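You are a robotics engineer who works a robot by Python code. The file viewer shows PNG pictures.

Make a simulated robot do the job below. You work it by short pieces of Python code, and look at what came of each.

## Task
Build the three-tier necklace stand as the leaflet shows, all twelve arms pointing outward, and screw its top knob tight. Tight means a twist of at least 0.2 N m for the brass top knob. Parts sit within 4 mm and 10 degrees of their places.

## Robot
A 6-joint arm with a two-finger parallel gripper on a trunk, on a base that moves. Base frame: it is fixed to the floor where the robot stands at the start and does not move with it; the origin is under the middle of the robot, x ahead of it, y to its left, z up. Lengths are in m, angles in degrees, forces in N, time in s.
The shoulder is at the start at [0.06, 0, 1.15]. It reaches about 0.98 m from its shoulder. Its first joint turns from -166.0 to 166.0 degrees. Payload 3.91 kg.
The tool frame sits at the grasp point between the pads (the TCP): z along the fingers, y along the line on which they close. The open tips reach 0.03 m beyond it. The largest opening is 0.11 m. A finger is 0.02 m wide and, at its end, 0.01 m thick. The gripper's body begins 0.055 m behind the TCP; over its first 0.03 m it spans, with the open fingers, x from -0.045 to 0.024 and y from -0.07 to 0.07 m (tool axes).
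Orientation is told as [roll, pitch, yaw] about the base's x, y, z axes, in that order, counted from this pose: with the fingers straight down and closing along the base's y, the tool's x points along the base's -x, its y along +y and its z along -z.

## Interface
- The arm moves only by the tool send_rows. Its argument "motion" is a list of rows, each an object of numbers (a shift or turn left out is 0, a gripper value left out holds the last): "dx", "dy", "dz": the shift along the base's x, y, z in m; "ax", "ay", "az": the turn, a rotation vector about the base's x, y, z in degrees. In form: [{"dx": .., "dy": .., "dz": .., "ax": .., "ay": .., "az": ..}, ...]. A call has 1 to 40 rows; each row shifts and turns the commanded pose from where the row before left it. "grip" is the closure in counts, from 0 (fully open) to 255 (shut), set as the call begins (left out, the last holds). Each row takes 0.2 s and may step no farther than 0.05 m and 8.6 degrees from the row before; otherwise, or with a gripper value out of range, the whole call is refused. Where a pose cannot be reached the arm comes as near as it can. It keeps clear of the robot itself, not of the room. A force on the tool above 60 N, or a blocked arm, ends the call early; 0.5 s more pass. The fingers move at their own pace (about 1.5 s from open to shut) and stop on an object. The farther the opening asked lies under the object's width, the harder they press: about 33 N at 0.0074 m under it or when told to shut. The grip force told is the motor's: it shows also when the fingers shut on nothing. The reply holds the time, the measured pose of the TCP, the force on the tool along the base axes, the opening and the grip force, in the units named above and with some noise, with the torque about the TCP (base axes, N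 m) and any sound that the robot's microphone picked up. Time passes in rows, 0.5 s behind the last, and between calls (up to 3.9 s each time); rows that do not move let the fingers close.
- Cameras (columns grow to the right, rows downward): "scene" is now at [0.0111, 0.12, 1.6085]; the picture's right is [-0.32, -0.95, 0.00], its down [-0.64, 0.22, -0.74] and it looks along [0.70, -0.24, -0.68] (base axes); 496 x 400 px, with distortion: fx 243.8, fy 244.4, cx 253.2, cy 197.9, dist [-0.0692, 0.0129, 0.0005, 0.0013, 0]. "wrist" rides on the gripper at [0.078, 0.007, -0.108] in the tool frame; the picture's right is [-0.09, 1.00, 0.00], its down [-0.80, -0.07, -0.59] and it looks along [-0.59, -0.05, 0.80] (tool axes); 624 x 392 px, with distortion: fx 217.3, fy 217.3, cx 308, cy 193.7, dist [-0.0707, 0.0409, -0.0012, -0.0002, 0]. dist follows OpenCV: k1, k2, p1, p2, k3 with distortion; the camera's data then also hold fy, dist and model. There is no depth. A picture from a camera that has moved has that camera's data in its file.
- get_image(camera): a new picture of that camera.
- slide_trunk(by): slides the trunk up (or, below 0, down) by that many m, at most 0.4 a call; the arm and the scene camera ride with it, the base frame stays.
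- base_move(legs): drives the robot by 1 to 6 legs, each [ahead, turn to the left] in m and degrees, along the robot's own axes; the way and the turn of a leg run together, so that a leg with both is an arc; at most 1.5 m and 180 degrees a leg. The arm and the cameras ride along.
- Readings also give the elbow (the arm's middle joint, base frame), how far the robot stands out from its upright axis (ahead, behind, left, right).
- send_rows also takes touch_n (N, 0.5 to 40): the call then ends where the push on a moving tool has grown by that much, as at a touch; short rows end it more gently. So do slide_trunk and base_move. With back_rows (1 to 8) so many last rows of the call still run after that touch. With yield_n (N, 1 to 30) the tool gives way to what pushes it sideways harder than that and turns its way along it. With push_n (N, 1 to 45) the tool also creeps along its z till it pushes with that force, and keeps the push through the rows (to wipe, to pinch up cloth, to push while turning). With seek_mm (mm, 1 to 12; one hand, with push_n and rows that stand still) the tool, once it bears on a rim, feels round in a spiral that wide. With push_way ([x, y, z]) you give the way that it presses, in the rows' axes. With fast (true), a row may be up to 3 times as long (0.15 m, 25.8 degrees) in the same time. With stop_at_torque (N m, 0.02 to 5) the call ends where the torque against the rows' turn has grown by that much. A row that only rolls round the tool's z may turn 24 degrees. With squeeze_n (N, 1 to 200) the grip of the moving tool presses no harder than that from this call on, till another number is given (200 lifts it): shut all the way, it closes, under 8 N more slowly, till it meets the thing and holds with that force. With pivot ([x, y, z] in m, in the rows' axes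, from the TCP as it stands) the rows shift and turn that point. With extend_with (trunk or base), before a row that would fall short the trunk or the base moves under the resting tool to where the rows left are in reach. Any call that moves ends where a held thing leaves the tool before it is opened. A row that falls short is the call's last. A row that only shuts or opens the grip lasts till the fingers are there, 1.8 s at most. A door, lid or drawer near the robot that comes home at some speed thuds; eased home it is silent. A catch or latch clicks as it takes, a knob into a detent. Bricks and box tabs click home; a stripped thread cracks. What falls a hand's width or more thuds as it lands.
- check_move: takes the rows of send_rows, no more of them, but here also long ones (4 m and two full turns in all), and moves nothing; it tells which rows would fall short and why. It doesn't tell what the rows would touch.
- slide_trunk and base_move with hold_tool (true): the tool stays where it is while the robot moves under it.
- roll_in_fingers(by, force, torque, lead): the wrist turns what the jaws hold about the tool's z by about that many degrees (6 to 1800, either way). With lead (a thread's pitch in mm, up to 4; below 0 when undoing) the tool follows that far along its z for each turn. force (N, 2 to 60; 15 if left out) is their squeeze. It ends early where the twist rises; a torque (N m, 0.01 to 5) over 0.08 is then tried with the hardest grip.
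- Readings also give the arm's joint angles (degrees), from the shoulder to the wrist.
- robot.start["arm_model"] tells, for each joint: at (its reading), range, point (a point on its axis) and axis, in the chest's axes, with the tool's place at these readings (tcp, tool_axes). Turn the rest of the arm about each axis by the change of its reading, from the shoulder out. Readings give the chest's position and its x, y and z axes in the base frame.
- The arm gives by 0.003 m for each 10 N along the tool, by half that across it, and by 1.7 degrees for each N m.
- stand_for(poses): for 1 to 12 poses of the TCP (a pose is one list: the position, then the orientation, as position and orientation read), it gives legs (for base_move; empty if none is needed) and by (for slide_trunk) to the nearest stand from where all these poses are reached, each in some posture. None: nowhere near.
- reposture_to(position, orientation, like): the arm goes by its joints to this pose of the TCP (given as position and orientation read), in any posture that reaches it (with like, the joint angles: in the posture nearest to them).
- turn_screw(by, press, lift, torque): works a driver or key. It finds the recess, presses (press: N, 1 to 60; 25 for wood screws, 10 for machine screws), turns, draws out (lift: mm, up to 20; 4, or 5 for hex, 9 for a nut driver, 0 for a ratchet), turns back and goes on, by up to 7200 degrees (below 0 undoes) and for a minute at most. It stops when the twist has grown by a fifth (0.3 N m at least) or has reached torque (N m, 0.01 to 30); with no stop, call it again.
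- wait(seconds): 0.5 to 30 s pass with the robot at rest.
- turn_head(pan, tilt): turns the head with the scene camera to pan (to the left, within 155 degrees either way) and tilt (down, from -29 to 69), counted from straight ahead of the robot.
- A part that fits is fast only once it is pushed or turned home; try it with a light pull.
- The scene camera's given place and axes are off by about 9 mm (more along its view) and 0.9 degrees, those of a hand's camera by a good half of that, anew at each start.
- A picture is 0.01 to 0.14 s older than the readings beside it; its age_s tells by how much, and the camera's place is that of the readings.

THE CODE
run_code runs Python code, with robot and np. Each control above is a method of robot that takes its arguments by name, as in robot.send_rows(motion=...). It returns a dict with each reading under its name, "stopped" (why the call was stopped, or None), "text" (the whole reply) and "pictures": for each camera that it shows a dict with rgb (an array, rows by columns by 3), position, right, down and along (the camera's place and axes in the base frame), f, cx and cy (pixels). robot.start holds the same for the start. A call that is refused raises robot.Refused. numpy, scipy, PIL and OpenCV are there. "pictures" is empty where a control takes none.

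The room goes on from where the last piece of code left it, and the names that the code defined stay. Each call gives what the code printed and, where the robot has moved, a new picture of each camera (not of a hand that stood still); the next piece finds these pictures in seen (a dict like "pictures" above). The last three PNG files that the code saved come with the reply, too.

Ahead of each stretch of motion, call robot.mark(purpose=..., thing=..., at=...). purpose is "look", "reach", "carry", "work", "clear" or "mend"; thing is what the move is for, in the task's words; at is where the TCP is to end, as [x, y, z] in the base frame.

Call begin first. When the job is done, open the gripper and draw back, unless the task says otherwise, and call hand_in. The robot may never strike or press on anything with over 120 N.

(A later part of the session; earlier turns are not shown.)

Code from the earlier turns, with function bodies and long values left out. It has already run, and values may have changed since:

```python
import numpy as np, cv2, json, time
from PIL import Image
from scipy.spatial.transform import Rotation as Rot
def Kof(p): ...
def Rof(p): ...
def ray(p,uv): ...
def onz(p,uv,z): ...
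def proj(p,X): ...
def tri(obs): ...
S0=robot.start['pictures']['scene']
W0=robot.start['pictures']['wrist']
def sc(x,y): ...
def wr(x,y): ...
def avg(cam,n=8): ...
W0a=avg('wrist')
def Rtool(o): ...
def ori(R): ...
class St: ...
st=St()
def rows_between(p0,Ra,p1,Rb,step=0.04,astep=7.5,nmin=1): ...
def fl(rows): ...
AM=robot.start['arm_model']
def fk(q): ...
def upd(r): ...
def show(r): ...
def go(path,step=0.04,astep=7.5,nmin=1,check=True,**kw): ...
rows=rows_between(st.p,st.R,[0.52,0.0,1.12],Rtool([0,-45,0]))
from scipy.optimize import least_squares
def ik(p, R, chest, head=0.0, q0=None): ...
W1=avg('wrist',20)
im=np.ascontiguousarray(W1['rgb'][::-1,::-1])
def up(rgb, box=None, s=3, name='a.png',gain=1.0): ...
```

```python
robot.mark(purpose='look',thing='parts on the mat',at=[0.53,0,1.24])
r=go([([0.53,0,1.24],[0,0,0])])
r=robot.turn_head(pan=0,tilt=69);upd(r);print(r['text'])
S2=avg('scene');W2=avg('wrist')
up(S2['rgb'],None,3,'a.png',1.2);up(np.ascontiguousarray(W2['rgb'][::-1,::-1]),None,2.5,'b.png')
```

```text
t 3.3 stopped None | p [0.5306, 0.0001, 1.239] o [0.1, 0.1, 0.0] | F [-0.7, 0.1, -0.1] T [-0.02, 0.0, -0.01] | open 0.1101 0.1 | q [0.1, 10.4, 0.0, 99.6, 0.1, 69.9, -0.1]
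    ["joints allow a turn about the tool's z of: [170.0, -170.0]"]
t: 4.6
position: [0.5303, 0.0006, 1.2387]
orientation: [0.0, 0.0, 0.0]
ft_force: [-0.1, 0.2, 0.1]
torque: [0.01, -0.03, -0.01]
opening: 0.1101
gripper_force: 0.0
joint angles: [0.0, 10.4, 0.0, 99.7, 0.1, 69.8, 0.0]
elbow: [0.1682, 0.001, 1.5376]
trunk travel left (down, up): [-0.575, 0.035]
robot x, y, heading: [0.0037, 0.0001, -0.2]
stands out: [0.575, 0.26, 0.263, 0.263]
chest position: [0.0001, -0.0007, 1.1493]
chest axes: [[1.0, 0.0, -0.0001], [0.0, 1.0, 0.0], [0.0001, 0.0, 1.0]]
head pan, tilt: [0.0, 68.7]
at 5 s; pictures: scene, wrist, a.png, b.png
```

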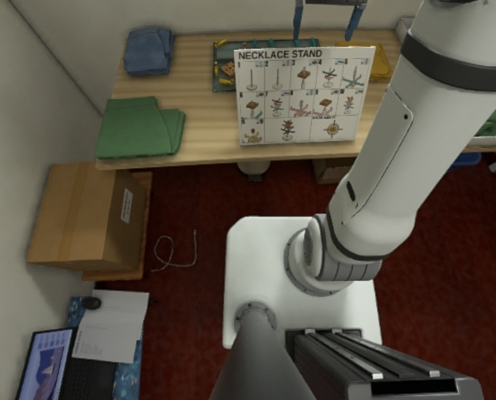

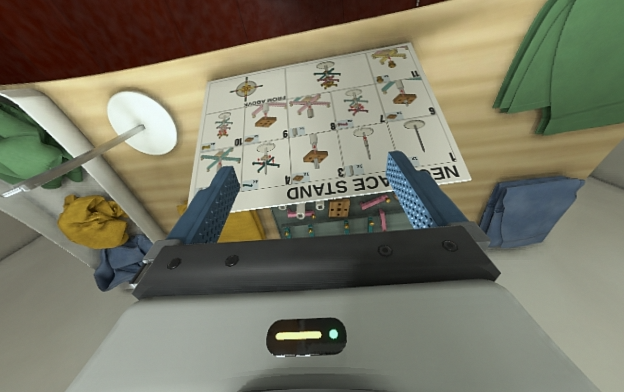

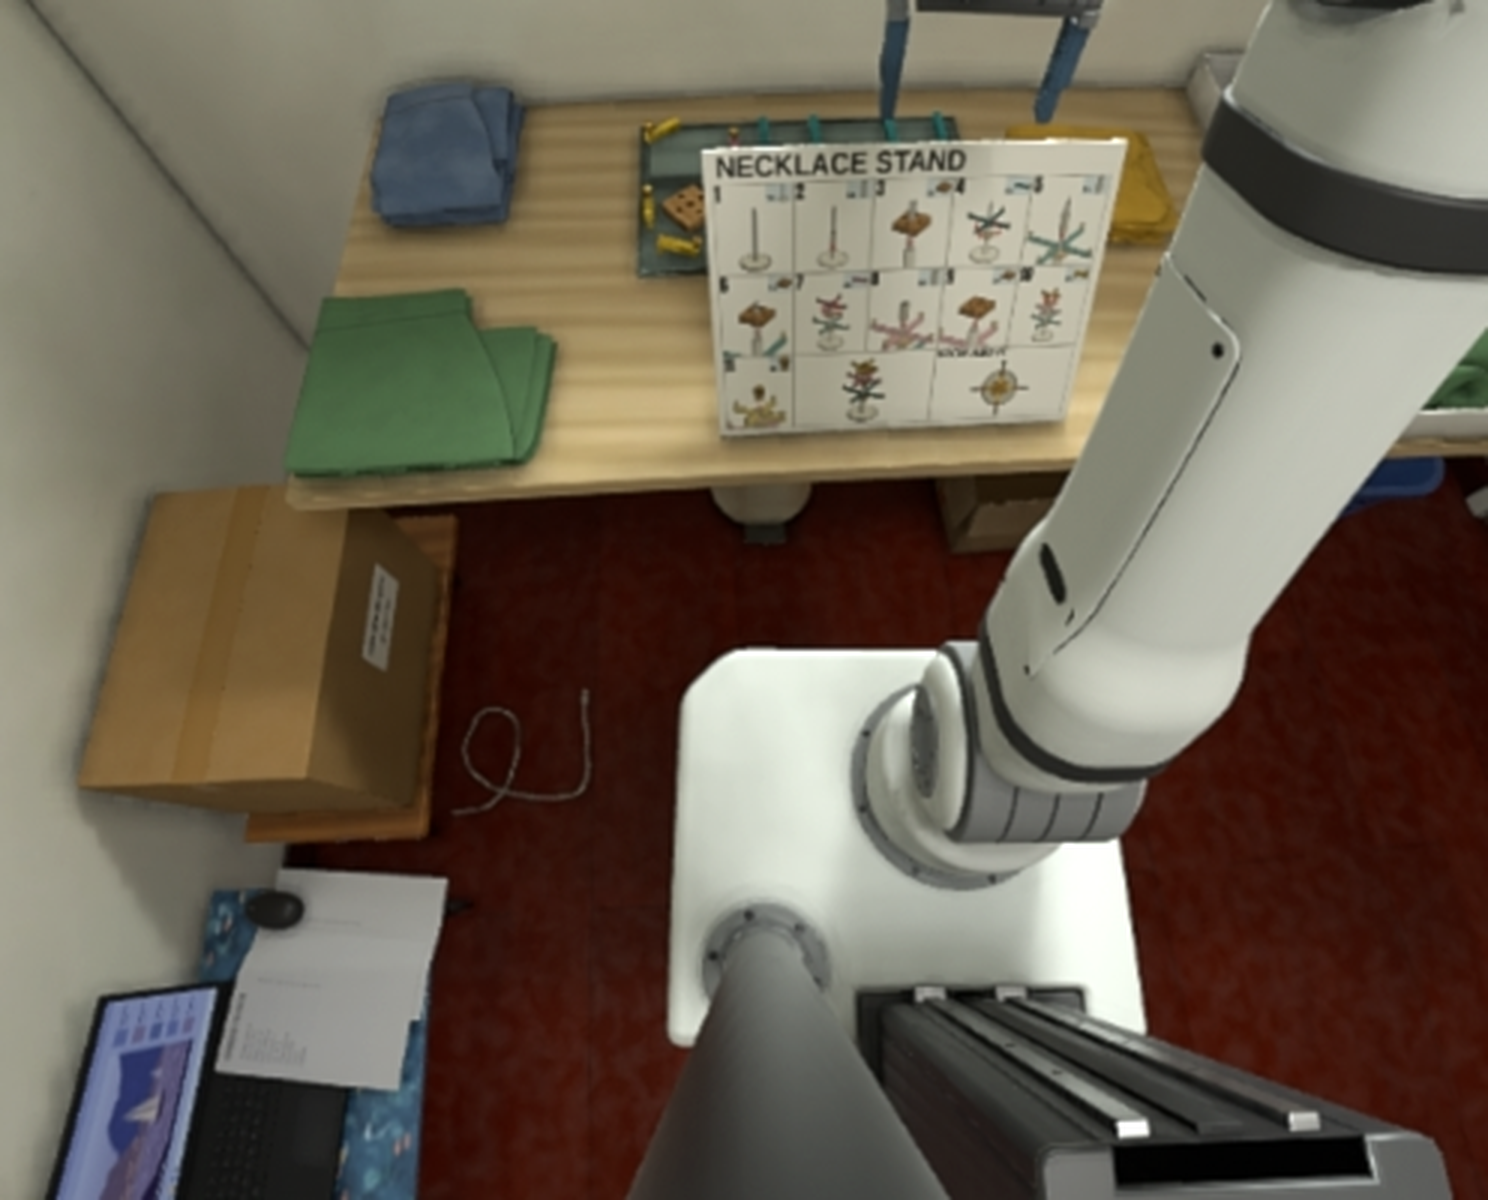

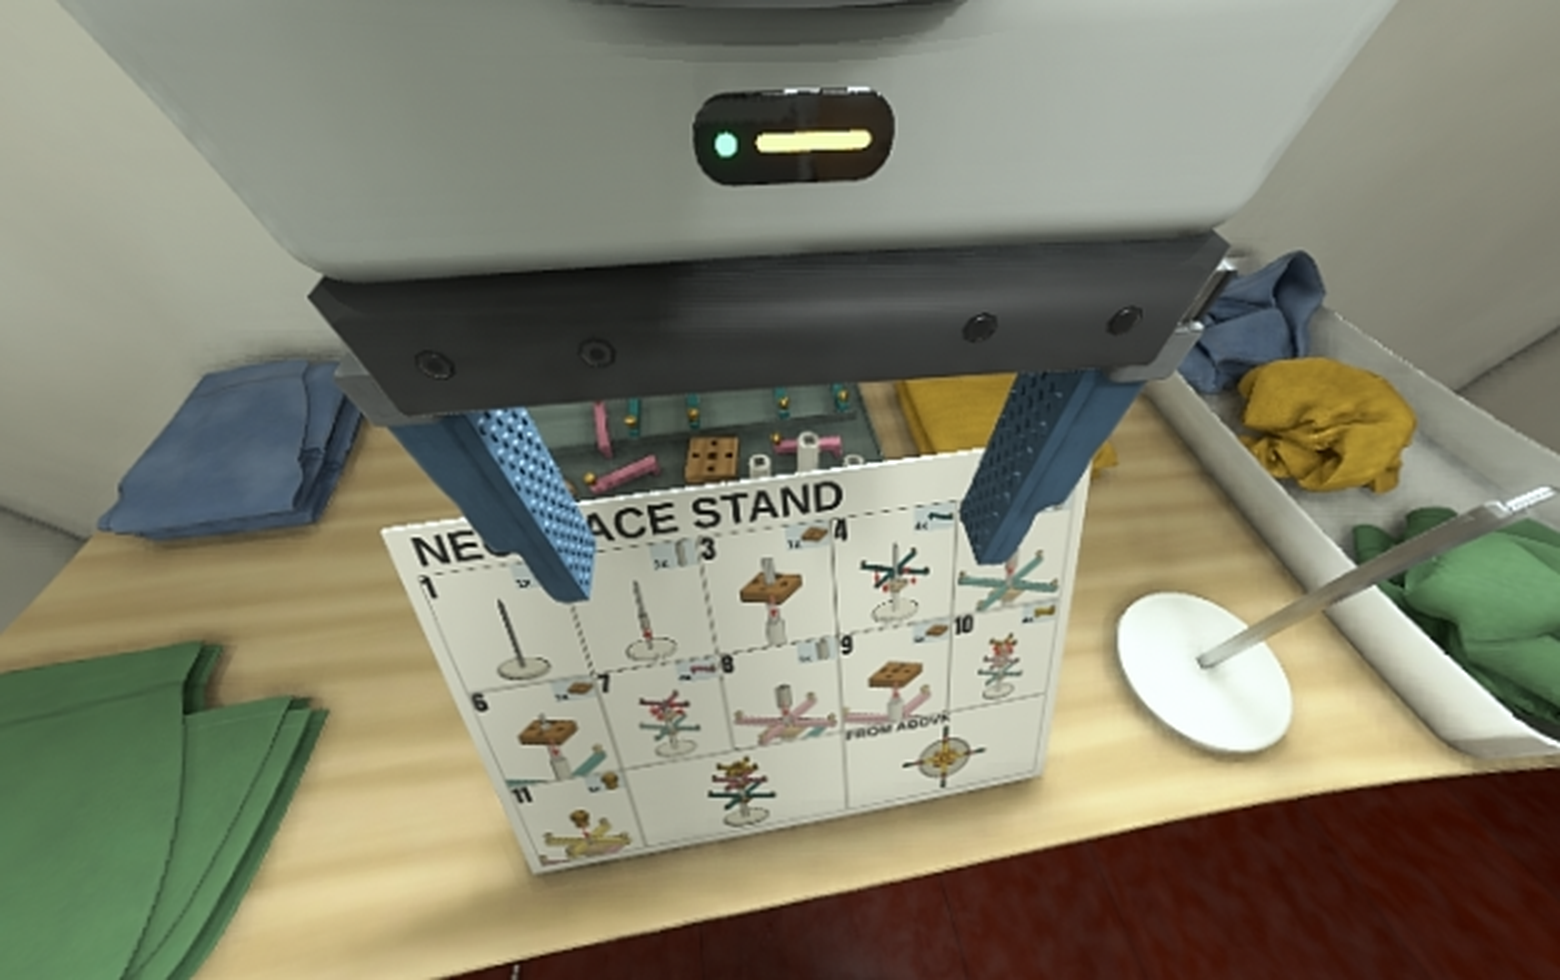

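```python
def wr2(x,y,s=2.5,x0=0,y0=0): return (623-(x0+(x+.5)/s-.5),391-(y0+(y+.5)/s-.5))
def s3(x,y,s=3,x0=0,y0=0): return (x0+(x+.5)/s-.5,y0+(y+.5)/s-.5)
print('BL',tri([(W2,wr2(533,876)),(W0,wr(503,745))]))
print('BR',tri([(W2,wr2(1042,778)),(W0,wr(1322,620))]))
print('TL',tri([(W2,wr2(382,529)),(W0,wr(80,92)),(W1,wr2(138,213,3.2,60,130))]))
print('TR',tri([(S2,s3(1126,140)),(W1,wr2(1298,109,3.2,60,130))]))
print('rodfoot',tri([(W2,wr2(1205,662)),(S0,sc(1113,472))]))
print('deskFL',tri([(S2,s3(290,490)),(S0,s3(48,1050))]))
for z in (.85,.9,.93,.96): print(z,[onz(S2,s3(*uv),z) for uv in [(735,650),(680,700),(670,1040),(1145,1035),(853,770),(965,887),(860,990)]])
for n,uv in dict(e1=(310,500),e2=(900,470),e3=(1420,450),mFL=(640,273),mBL=(640,125),mBR=(958,118),back=(800,97)).items(): print(n,onz(S2,s3(*uv),.84))
for n,uv in dict(sp1=(760,463),sp2=(808,440),sp3=(853,460),hub=(713,458),t1=(632,417),t2=(693,412),t3=(783,402),t4=(843,396),p=(600,430)).items(): print(n,onz(W2,wr2(*uv),.88))
```

```text
BL (array([0.4769, 0.2037, 0.8447]), [array([-0.1,  0.2]), array([ 0.2, -0.1])])
BR (array([ 0.5075, -0.2105,  0.8499]), [array([ 0.1, -0.1]), array([-0.1,  0.1])])
TL (array([0.6289, 0.2171, 1.1033]), [array([ 0.6, -1. ]), array([1.4, 1.8]), array([-1.3, -1.2])])
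TR (array([ 0.6409, -0.1944,  1.1059]), [array([-2. , -2.4]), array([-7.7, -3.1])])
rodfoot (array([ 0.5926, -0.4147,  0.8268]), [array([ 2.1, -1.1]), array([ 0.8, -1. ])])
deskFL (array([0.4038, 0.7098, 0.8422]), [array([-1.5, -0.9]), array([2.1, 0.6])])
0.85 [array([0.2044, 0.1765, 0.85  ]), array([0.152 , 0.2312, 0.85  ]), array([-0.1521,  0.2297,  0.85  ]), array([-0.153, -0.191,  0.85 ]), array([0.0826, 0.06  , 0.85  ]), array([-0.0255, -0.04  ,  0.85  ]), array([-0.1117,  0.0616,  0.85  ])]
0.9 [array([0.1892, 0.1746, 0.9   ]), array([0.1404, 0.2256, 0.9   ]), array([-0.1427,  0.2242,  0.9   ]), array([-0.1435, -0.1674,  0.9   ]), array([0.0758, 0.0663, 0.9   ]), array([-0.0249, -0.0268,  0.9   ]), array([-0.1051,  0.0677,  0.9   ])]
0.93 [array([0.1801, 0.1735, 0.93  ]), array([0.1334, 0.2222, 0.93  ]), array([-0.137 ,  0.2209,  0.93  ]), array([-0.1378, -0.1533,  0.93  ]), array([0.0718, 0.07  , 0.93  ]), array([-0.0245, -0.019 ,  0.93  ]), array([-0.1011,  0.0714,  0.93  ])]
0.96 [array([0.1709, 0.1724, 0.96  ]), array([0.1264, 0.2189, 0.96  ]), array([-0.1314,  0.2176,  0.96  ]), array([-0.1321, -0.1391,  0.96  ]), array([0.0677, 0.0737, 0.96  ]), array([-0.0241, -0.0111,  0.96  ]), array([-0.0971,  0.0751,  0.96  ])]
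e1 [0.3878 0.6767 0.84  ]
e2 [ 0.4238 -0.0111  0.84  ]
e3 [ 0.4611 -0.6625  0.84  ]
mFL [0.7247 0.3099 0.84  ]
mBL [1.0203 0.331  0.84  ]
mBR [ 1.0382 -0.1463  0.84  ]
back [1.0832 0.0908 0.84  ]
sp1 [0.8454 0.0046 0.88  ]
sp2 [ 0.8752 -0.0529  0.88  ]
sp3 [ 0.8405 -0.1002  0.88  ]
hub [0.8576 0.0572 0.88  ]
t1 [0.9321 0.1551 0.88  ]
t2 [0.9335 0.0813 0.88  ]
t3 [ 0.9407 -0.0292  0.88  ]
t4 [ 0.9448 -0.1045  0.88  ]
p [0.914  0.1917 0.88  ]
at 5 s; pictures: none, as the robot has not moved
```

```python
robot.mark(purpose='reach',thing='parts in the tray',at=[0.79,0,1.274])
r=robot.slide_trunk(by=0.034);show(r)
r=robot.base_move(legs=[[0.26,0]]);upd(r);print(r['text'])
r=robot.turn_head(pan=0,tilt=52);upd(r)
st.p=np.array(r['position']);st.R=Rtool(r['orientation'])
S3=avg('scene');W3=avg('wrist')
up(S3['rgb'],None,3,'a.png',1.2);up(np.ascontiguousarray(W3['rgb'][::-1,::-1]),(130,140,500,392),4.3,'b.png',1.2)
```

```text
t 5.6 stopped None | p [0.5295, 0.0004, 1.2745] o [0.0, 0.0, 0.0] | F [-0.4, -0.2, -0.4] T [-0.04, 0.02, 0.0] | open 0.1101 0.0 | q [0.0, 10.3, 0.0, 99.8, 0.1, 69.8, 0.0]
t: 8.0
position: [0.7891, -0.0006, 1.2755]
orientation: [0.0, 0.0, 0.0]
ft_force: [0.5, 0.1, -0.1]
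torque: [0.02, 0.01, 0.02]
opening: 0.1101
gripper_force: 0.1
joint angles: [0.0, 10.3, 0.0, 99.7, 0.1, 69.9, 0.0]
elbow: [0.4281, 0.0024, 1.5679]
trunk travel left (down, up): [-0.609, 0.001]
robot x, y, heading: [0.26, -0.0006, 0.0]
stands out: [0.574, 0.26, 0.263, 0.263]
chest position: [0.2605, 0.0004, 1.1839]
chest axes: [[1.0, 0.0006, 0.0004], [-0.0006, 1.0, 0.0], [-0.0004, 0.0, 1.0]]
head pan, tilt: [0.0, 68.7]
at 9 s; pictures: scene, wrist, a.png, b.png
```

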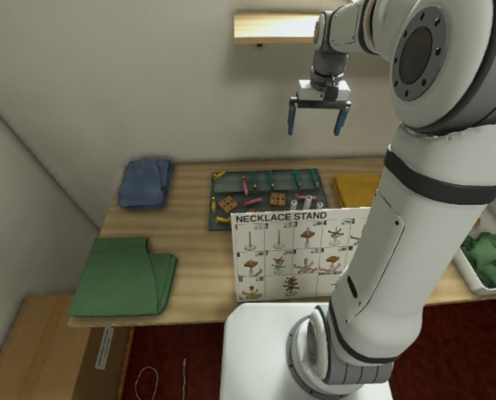

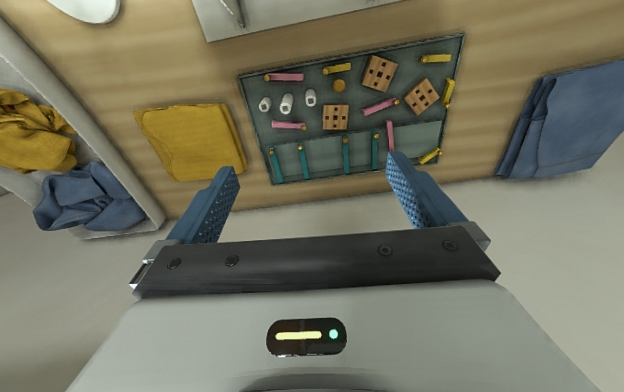

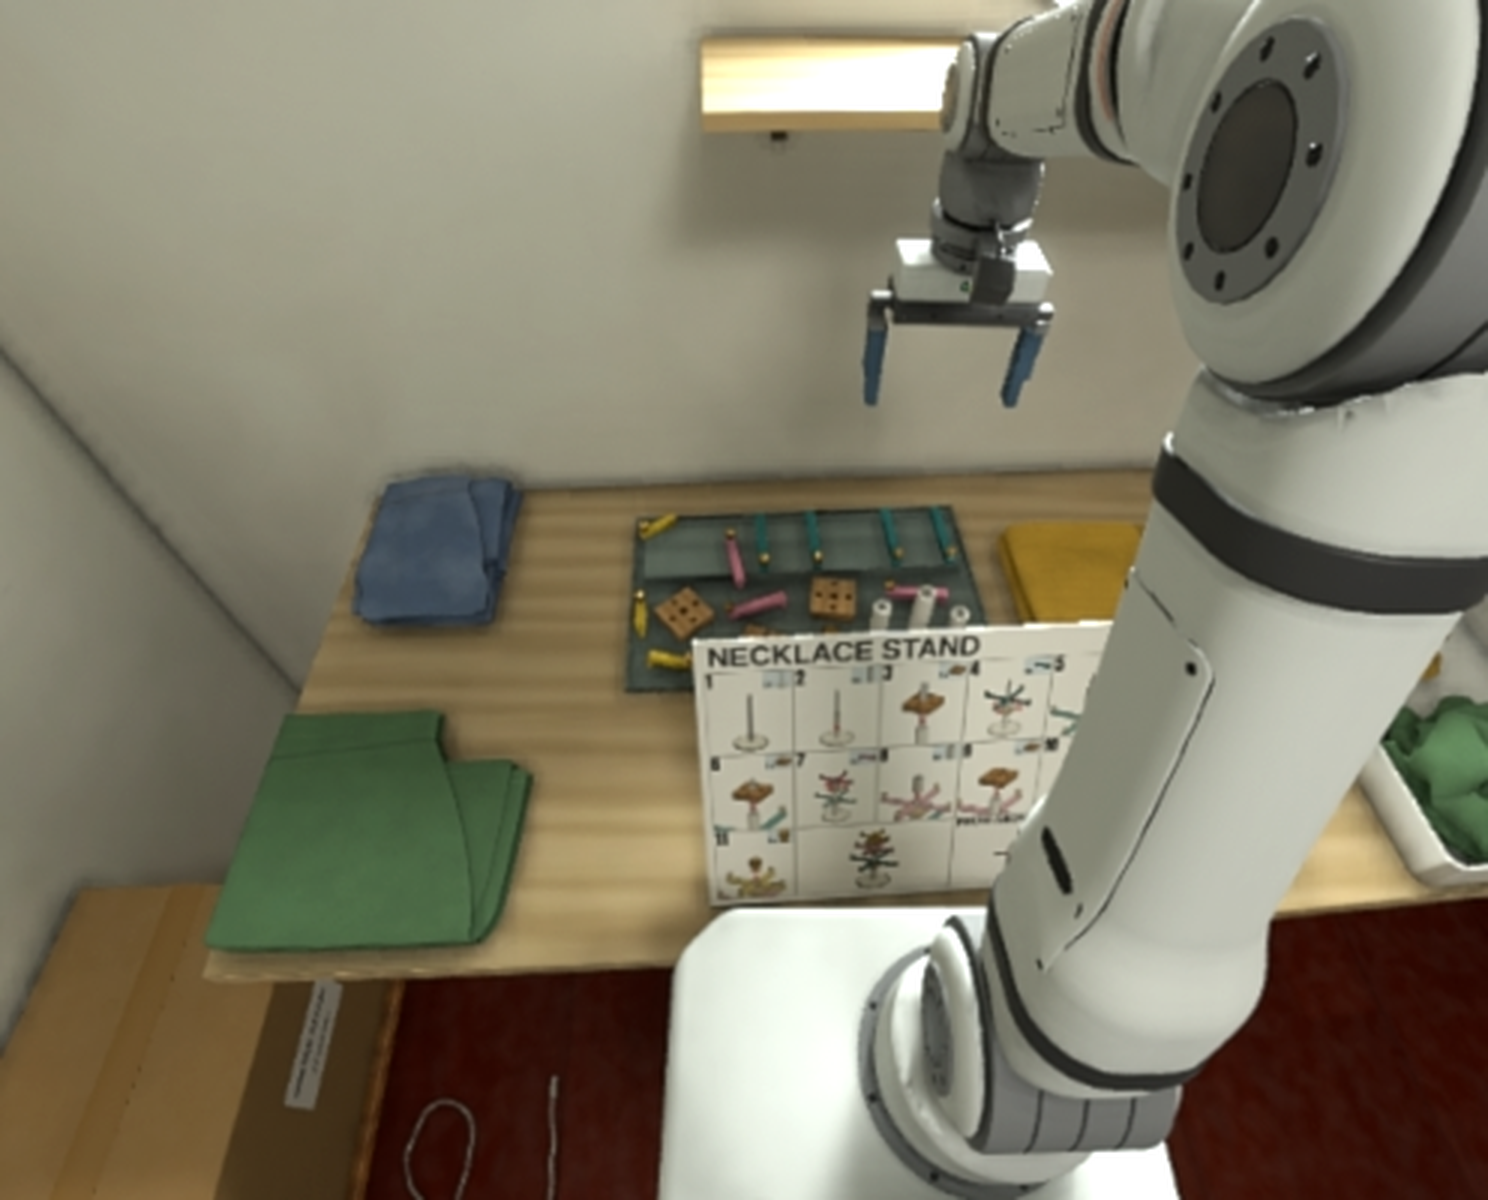

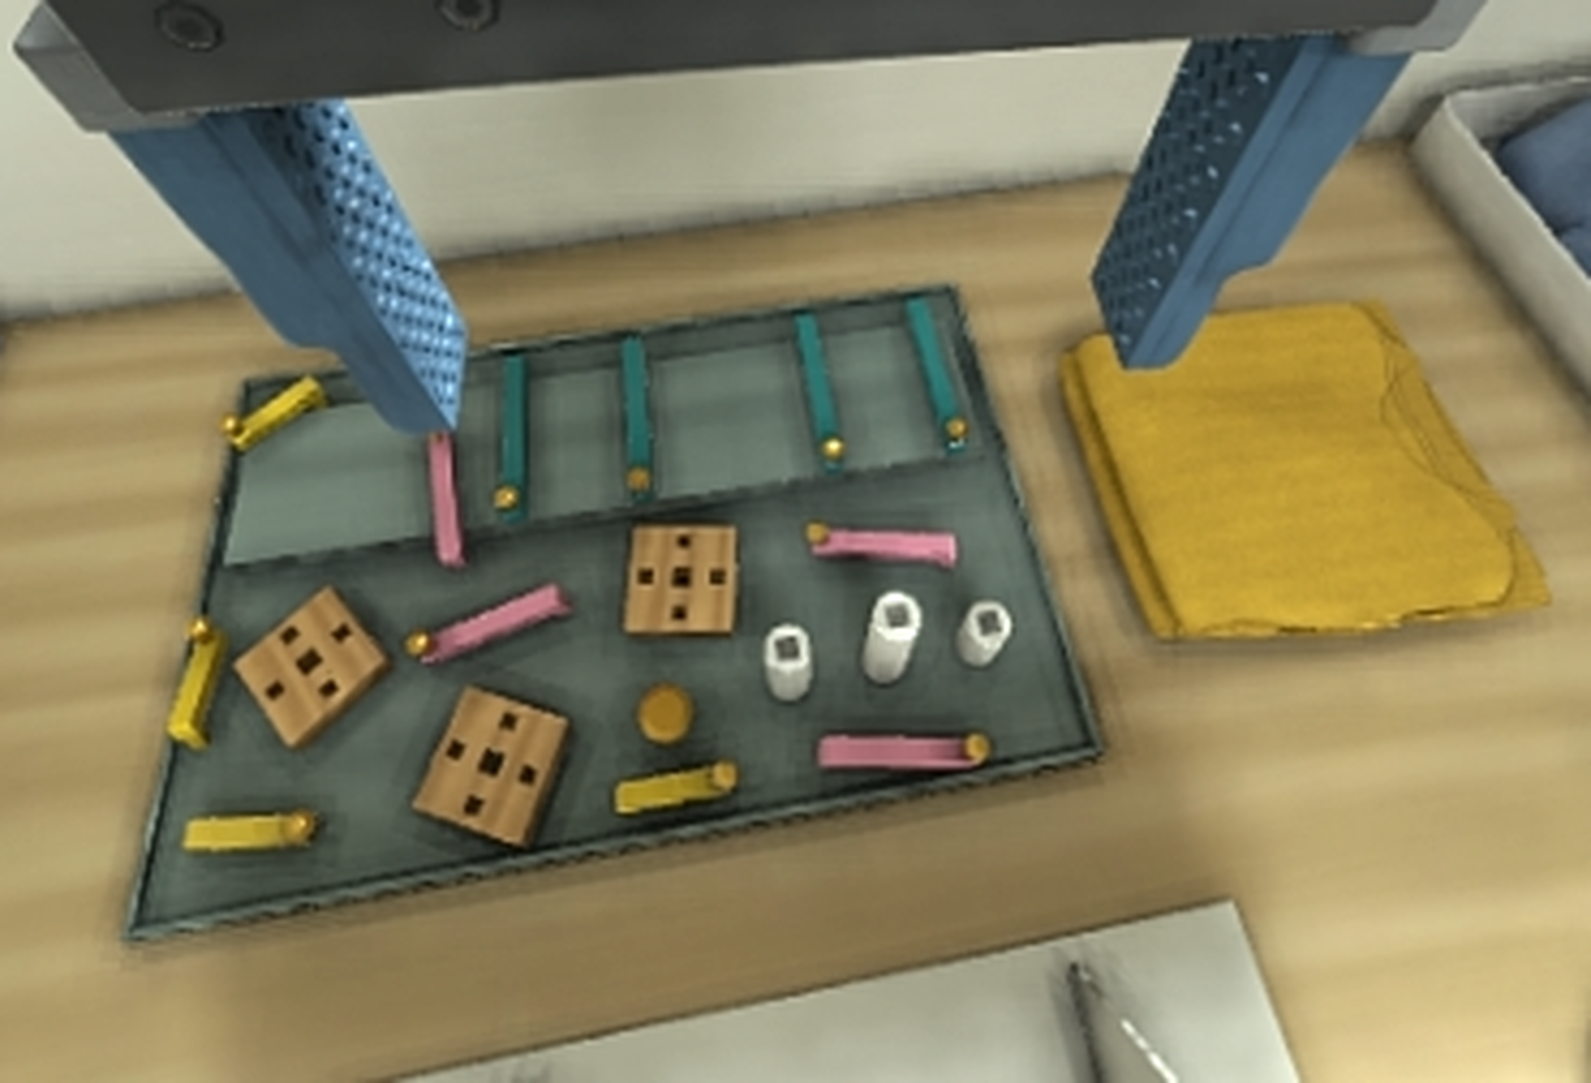

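```python
ps=[robot.get_image(camera='wrist')['pictures']['wrist'] for i in range(6)]
for p in ps: print(p['position'],p['along'],p['right'],p['age_s'])
print('shelf FL top',tri([(S0,s3(413,178)),(S3,s3(702,113))]))
print('shelf BL top',tri([(S0,s3(411,153)),(S3,s3(700,41))]))
w3=lambda x,y: wr2(x,y,4.3,130,140)
for n,a,b,c in [('sp1',(760,462),(789,648),(881,606)),('sp2',(808,439),(897,612),(926,594)),('sp3',(853,460),(989,620),(960,614)),('hubA',(712,456),(682,576),(833,596)),('ballT1',(632,418),(506,497),(764,558)),('ballT2',(692,413),(638,479),(817,555)),('ballT3',(783,402),(833,448),(898,553)),('ballT4',(843,396),(957,428),(951,552)),('ballP',(590,479),(418,642),(728,607)),('ballP2',(776,438),(817,534),(889,586))]:
    X,e=tri([(W2,wr2(*a)),(W3,w3(*b))]);print(n,X,e,proj(S3,X)[0]-s3(*c))
for n,b in dict(tFL=(128,938),tFR=(1102,750),tBL=(246,381),tBR=(955,287),wall=(700,228)).items(): print(n,onz(W3,w3(*b),.85))
for n,b in dict(lTL=(400,1080),lTR=(1233,902)).items(): print(n,onz(W3,w3(*b),1.105))
W3=avg('wrist',20)
im=np.ascontiguousarray(W3['rgb'][::-1,::-1])
up(im,(150,210,290,365),8,'a.png',1.2);up(im,(255,200,395,345),8,'b.png',1.2)
up(np.ascontiguousarray(W2['rgb'][::-1,::-1]),(440,170,624,310),8,'c.png',1.0)
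```

```text
[0.7116 0.0077 1.3826] [ 0.5937 -0.0532 -0.8029] [ 0.0885  0.996  -0.0007] 0.043
[0.7116 0.0077 1.3826] [ 0.5937 -0.0532 -0.8029] [ 0.0885  0.996  -0.0007] 0.043
[0.7116 0.0077 1.3826] [ 0.5937 -0.0532 -0.8029] [ 0.0885  0.996  -0.0007] 0.043
[0.7116 0.0077 1.3826] [ 0.5937 -0.0532 -0.8029] [ 0.0885  0.996  -0.0007] 0.043
[0.7116 0.0077 1.3826] [ 0.5937 -0.0532 -0.8029] [ 0.0885  0.996  -0.0007] 0.043
[0.7116 0.0077 1.3826] [ 0.5937 -0.0532 -0.8029] [ 0.0885  0.996  -0.0007] 0.043
shelf FL top (array([0.8295, 0.189 , 1.4471]), [array([-0.8,  0.2]), array([ 1.1, -0.1])])
shelf BL top (array([1.1271, 0.2085, 1.4171]), [array([-0.8,  0.2]), array([ 1. , -0.1])])
sp1 [0.8226 0.0031 0.9089] [array([-0.6,  0.1]), array([ 0.8, -0.1])] [-0.6496 -2.3929]
sp2 [ 0.8283 -0.048   0.9338] [array([-0.7,  0.1]), array([ 0.9, -0.1])] [-1.0768 -3.7599]
sp3 [ 0.8307 -0.0993  0.8923] [array([-0.7,  0.1]), array([ 0.9, -0.1])] [-1.0315 -4.0434]
hubA [0.8771 0.0586 0.861 ] [array([-0.6,  0. ]), array([ 0.7, -0.1])] [-1.2926 -2.5241]
ballT1 [0.919  0.1509 0.8911] [array([-0.2, -0. ]), array([ 0.3, -0. ])] [-1.2106 -2.6703]
ballT2 [0.9259 0.0799 0.8857] [array([-0.6, -0. ]), array([ 0.7, -0. ])] [-1.4115 -2.0586]
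ballT3 [ 0.9351 -0.0309  0.8856] [array([-0.7,  0.1]), array([ 0.9, -0.1])] [-1.4884 -3.008 ]
ballT4 [ 0.9423 -0.1055  0.8826] [array([-0.5,  0.1]), array([ 0.6, -0.1])] [-1.4975 -3.4579]
ballP [0.8518 0.1988 0.8651] [array([-0.3, -0. ]), array([ 0.4, -0. ])] [-1.3762 -1.8279]
ballP2 [ 0.8915 -0.0182  0.8693] [array([-0.5,  0.1]), array([ 0.6, -0.1])] [-0.994  -3.2451]
tFL [0.7342 0.3189 0.85  ]
tFR [ 0.771  -0.1556  0.85  ]
tBL [1.0296 0.3413 0.85  ]
tBR [ 1.0625 -0.1332  0.85  ]
wall [1.1296 0.0406 0.85  ]
lTL [0.6913 0.0997 1.105 ]
lTR [ 0.7062 -0.1006  1.105 ]
at 9 s; pictures: a.png, b.png, c.png
```

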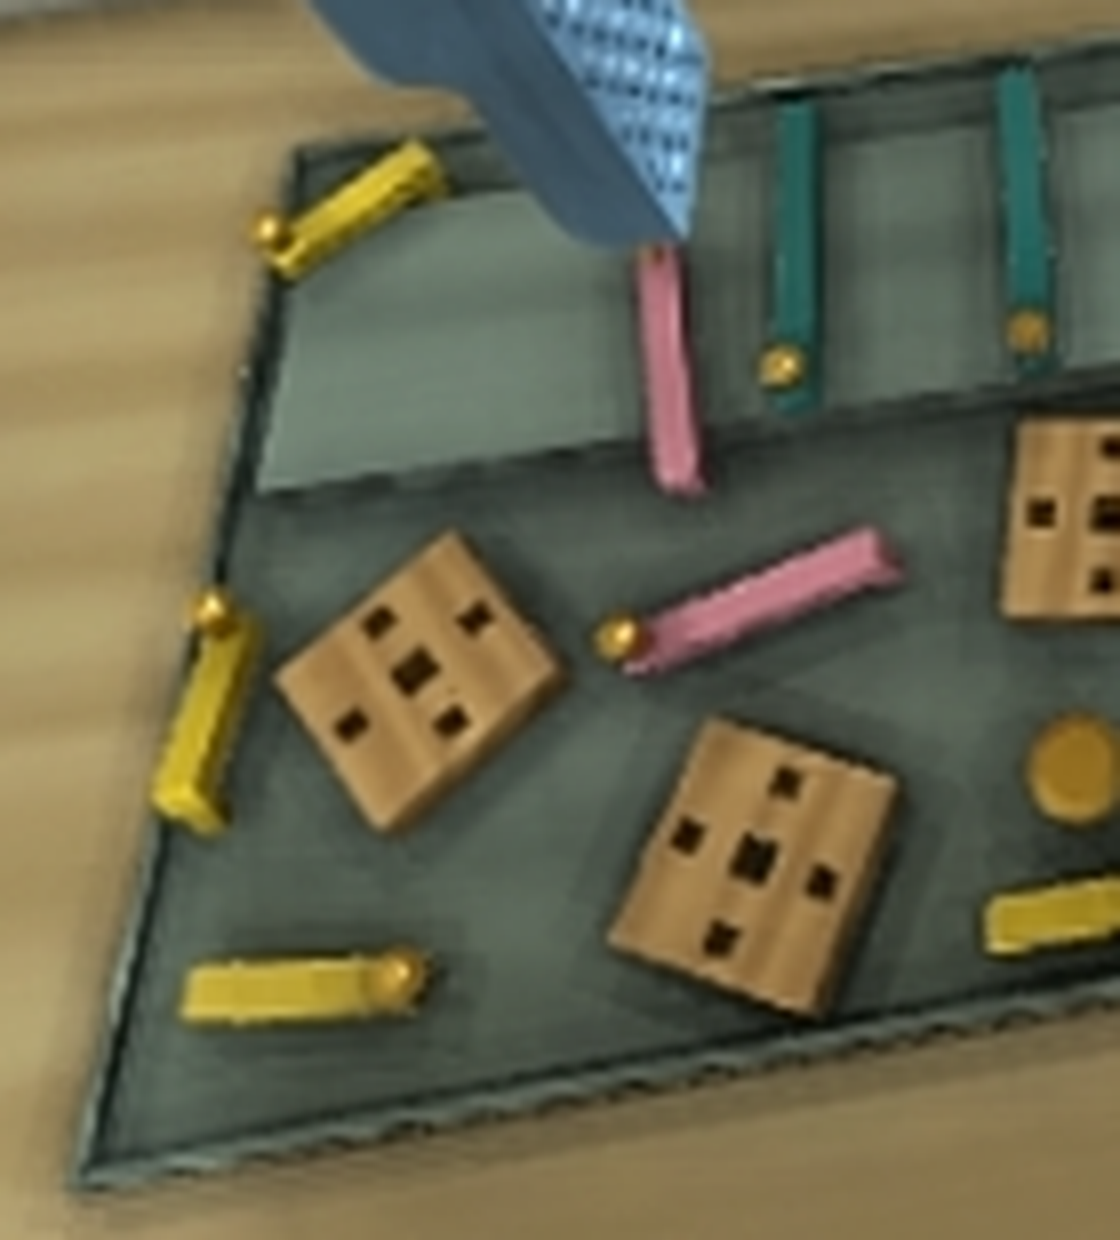

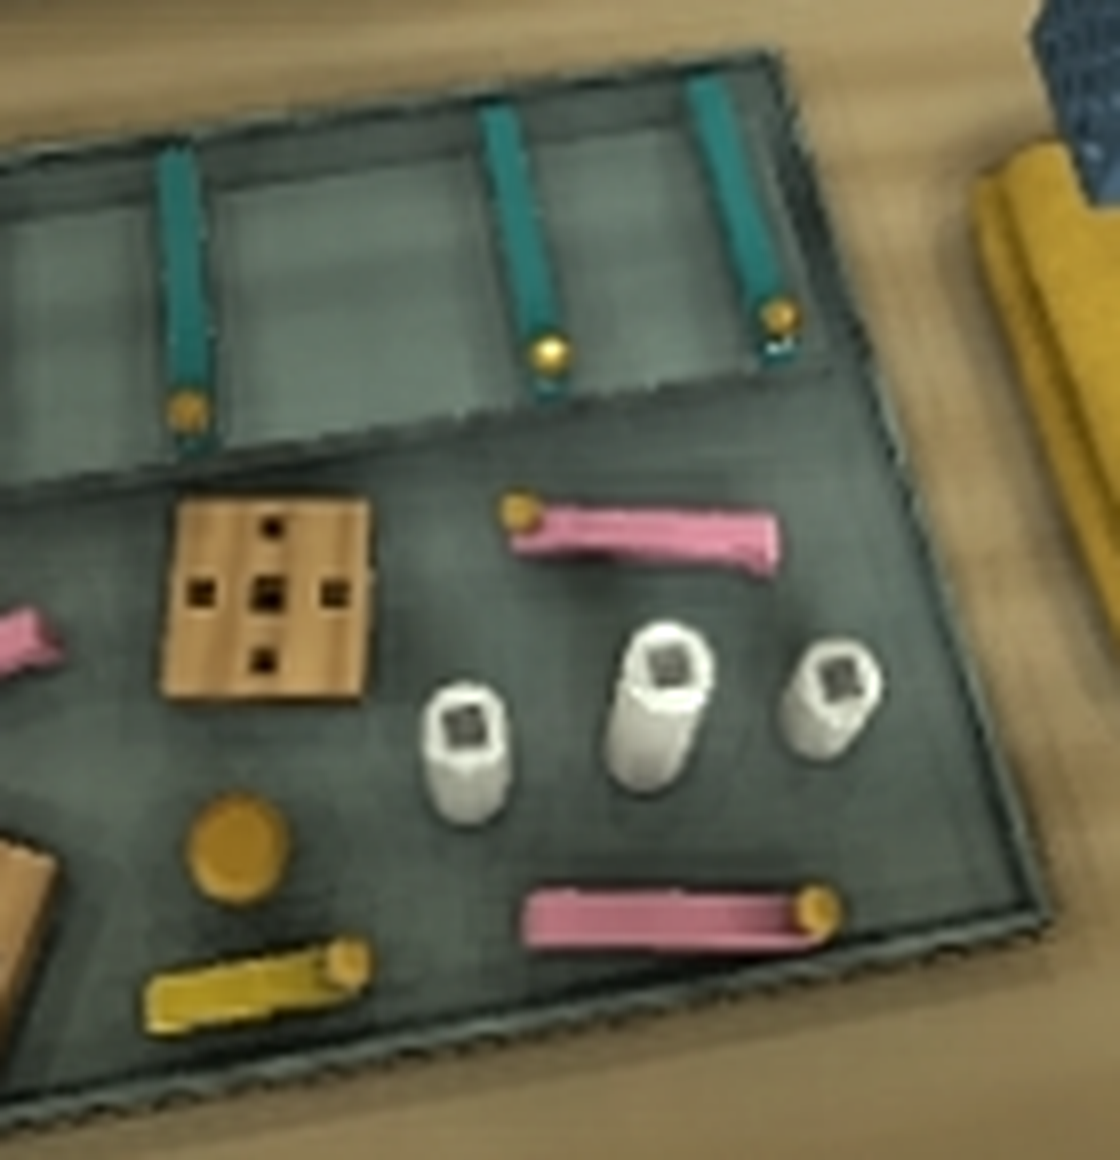

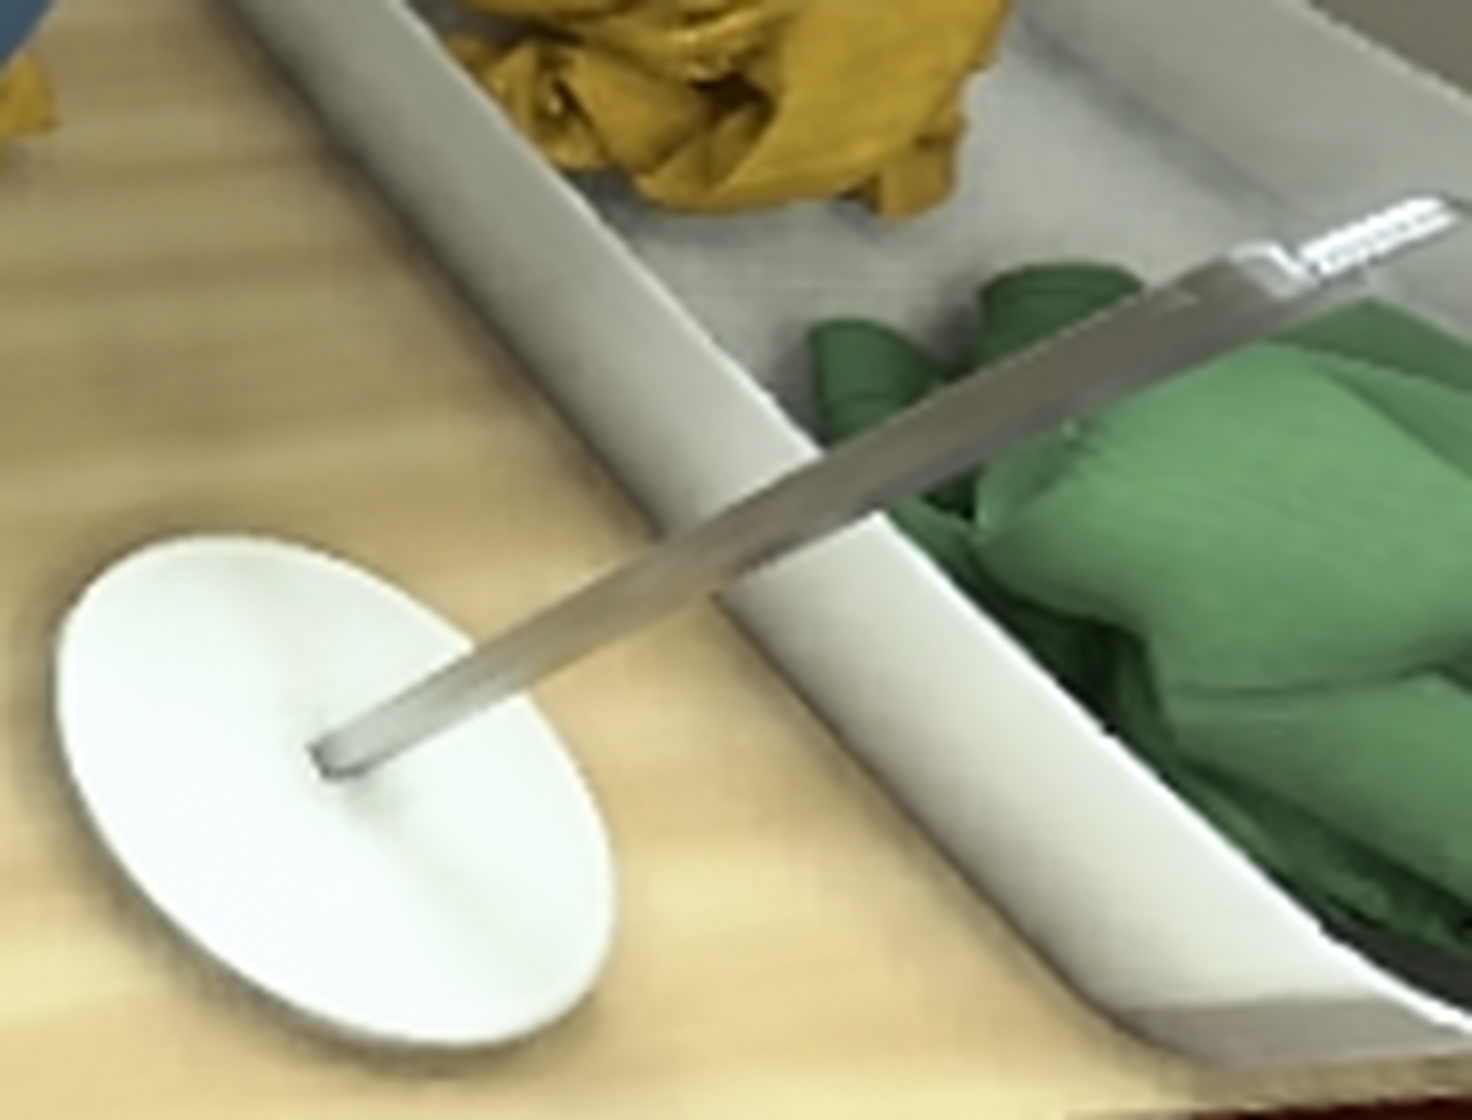

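```python
print(st.last['text'])
print(seen['wrist']['position'],seen['wrist']['along'],W3['position'],W3['along'])
for W in (W0,W0a,W1,W2,W3):
    print(W['position'],W['right'],W['down'],W['along'])
for q,ch in (([0.0,10.3,0,99.7,0.1,69.9,0],[0.2605,0.0004,1.1839]),([0.0, 10.4, 0.0, 99.7, 0.1, 69.8, 0.0],[0.0001, -0.0007, 1.1493])): print(fk(q)[0]+ch)
for z in (1.40,1.42,1.44): print(z,onz(S0,s3(413,178),z),onz(S3,s3(702,113),z),onz(S0,s3(411,153),z),onz(S3,s3(700,41),z),onz(S0,s3(1056,137),z))
print('basket FL top',tri([(W0,wr2(1262,557)),(W2,wr2(1545,745))]))
print('basket BL top',tri([(W3,w3(1445,95)),(S2,s3(1200,55))]))
for z in (.92,.95): print(z,onz(W0,wr2(1262,557),z),onz(W2,wr2(1350,570),z),onz(W3,w3(1445,95),z),onz(W3,w3(1560,250),z))
print('bottom',onz(W2,wr2(1440,742),.845),onz(W2,wr2(1150,405),.845))
up(np.ascontiguousarray(W3['rgb'][::-1,::-1]),None,2.5,'a.png')
up(S3['rgb'],(280,0,420,150),8,'b.png',1.2)
```

```text
t: 9.2
position: [0.7895, 0.0003, 1.2737]
orientation: [0.0, 0.0, 0.0]
ft_force: [0.0, -0.2, 0.2]
torque: [0.0, 0.03, 0.02]
opening: 0.1101
gripper_force: 0.0
joint angles: [0.0, 10.3, 0.0, 99.7, 0.1, 69.8, 0.0]
elbow: [0.4281, 0.0024, 1.5679]
trunk travel left (down, up): [-0.609, 0.001]
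robot x, y, heading: [0.26, -0.0006, 0.0]
stands out: [0.575, 0.26, 0.263, 0.263]
chest position: [0.2609, -0.0005, 1.1836]
chest axes: [[1.0, 0.0006, -0.0001], [-0.0006, 1.0, 0.0], [0.0001, 0.0, 1.0]]
head pan, tilt: [0.0, 52.0]
[0.7116 0.0077 1.3826] [ 0.5937 -0.0532 -0.8029] [0.7116 0.0077 1.3826] [ 0.5937 -0.0532 -0.8029]
[ 0.3194 -0.1613  1.2752] [ 0.0889  0.996  -0.0012] [ 0.8006 -0.0708  0.595 ] [ 0.5926 -0.0539 -0.8037]
[ 0.3194 -0.1613  1.2752] [ 0.0889  0.996  -0.0012] [ 0.8006 -0.0708  0.595 ] [ 0.5926 -0.0539 -0.8037]
[0.4036 0.009  1.1583] [0.0718 0.996  0.0546] [ 0.3007 -0.0738  0.9508] [ 0.951  -0.0518 -0.3047]
[0.4527 0.007  1.3487] [0.0882 0.9961 0.0011] [ 0.7997 -0.0715  0.5961] [ 0.5939 -0.0517 -0.8029]
[0.7116 0.0077 1.3826] [ 0.0885  0.996  -0.0007] [ 0.7998 -0.0707  0.5961] [ 0.5937 -0.0532 -0.8029]
[0.7901 0.0008 1.2748]
[ 0.5302 -0.0003  1.2394]
1.4 [1.0696 0.2064 1.4   ] [0.9751 0.2019 1.4   ] [1.2283 0.2134 1.4   ] [1.1955 0.2163 1.4   ] [ 1.02   -0.6821  1.4   ]
1.42 [0.9681 0.1981 1.42  ] [0.913  0.1974 1.42  ] [1.1115 0.2044 1.42  ] [1.1141 0.2105 1.42  ] [ 0.9232 -0.6051  1.42  ]
1.44 [0.8666 0.1898 1.44  ] [0.8509 0.1928 1.44  ] [0.9948 0.1955 1.44  ] [1.0327 0.2047 1.44  ] [ 0.8264 -0.5282  1.44  ]
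basket FL top (array([ 0.5017, -0.5717,  0.8953]), [array([-0.3,  0.3]), array([ 0.6, -0.2])])
basket BL top (array([ 1.2107, -0.5688,  0.8493]), [array([ 2.1, -1.5]), array([ 1.6, -1.4])])
0.92 [ 0.4893 -0.544   0.92  ] [ 0.6391 -0.5232  0.92  ] [ 1.1504 -0.5027  0.92  ] [ 1.0101 -0.5053  0.92  ]
0.95 [ 0.475  -0.5116  0.95  ] [ 0.626  -0.4861  0.95  ] [ 1.122  -0.4696  0.95  ] [ 0.9908 -0.4721  0.95  ]
bottom [ 0.5103 -0.563   0.845 ] [ 0.9316 -0.526   0.845 ]
at 9 s; pictures: a.png, b.png
```

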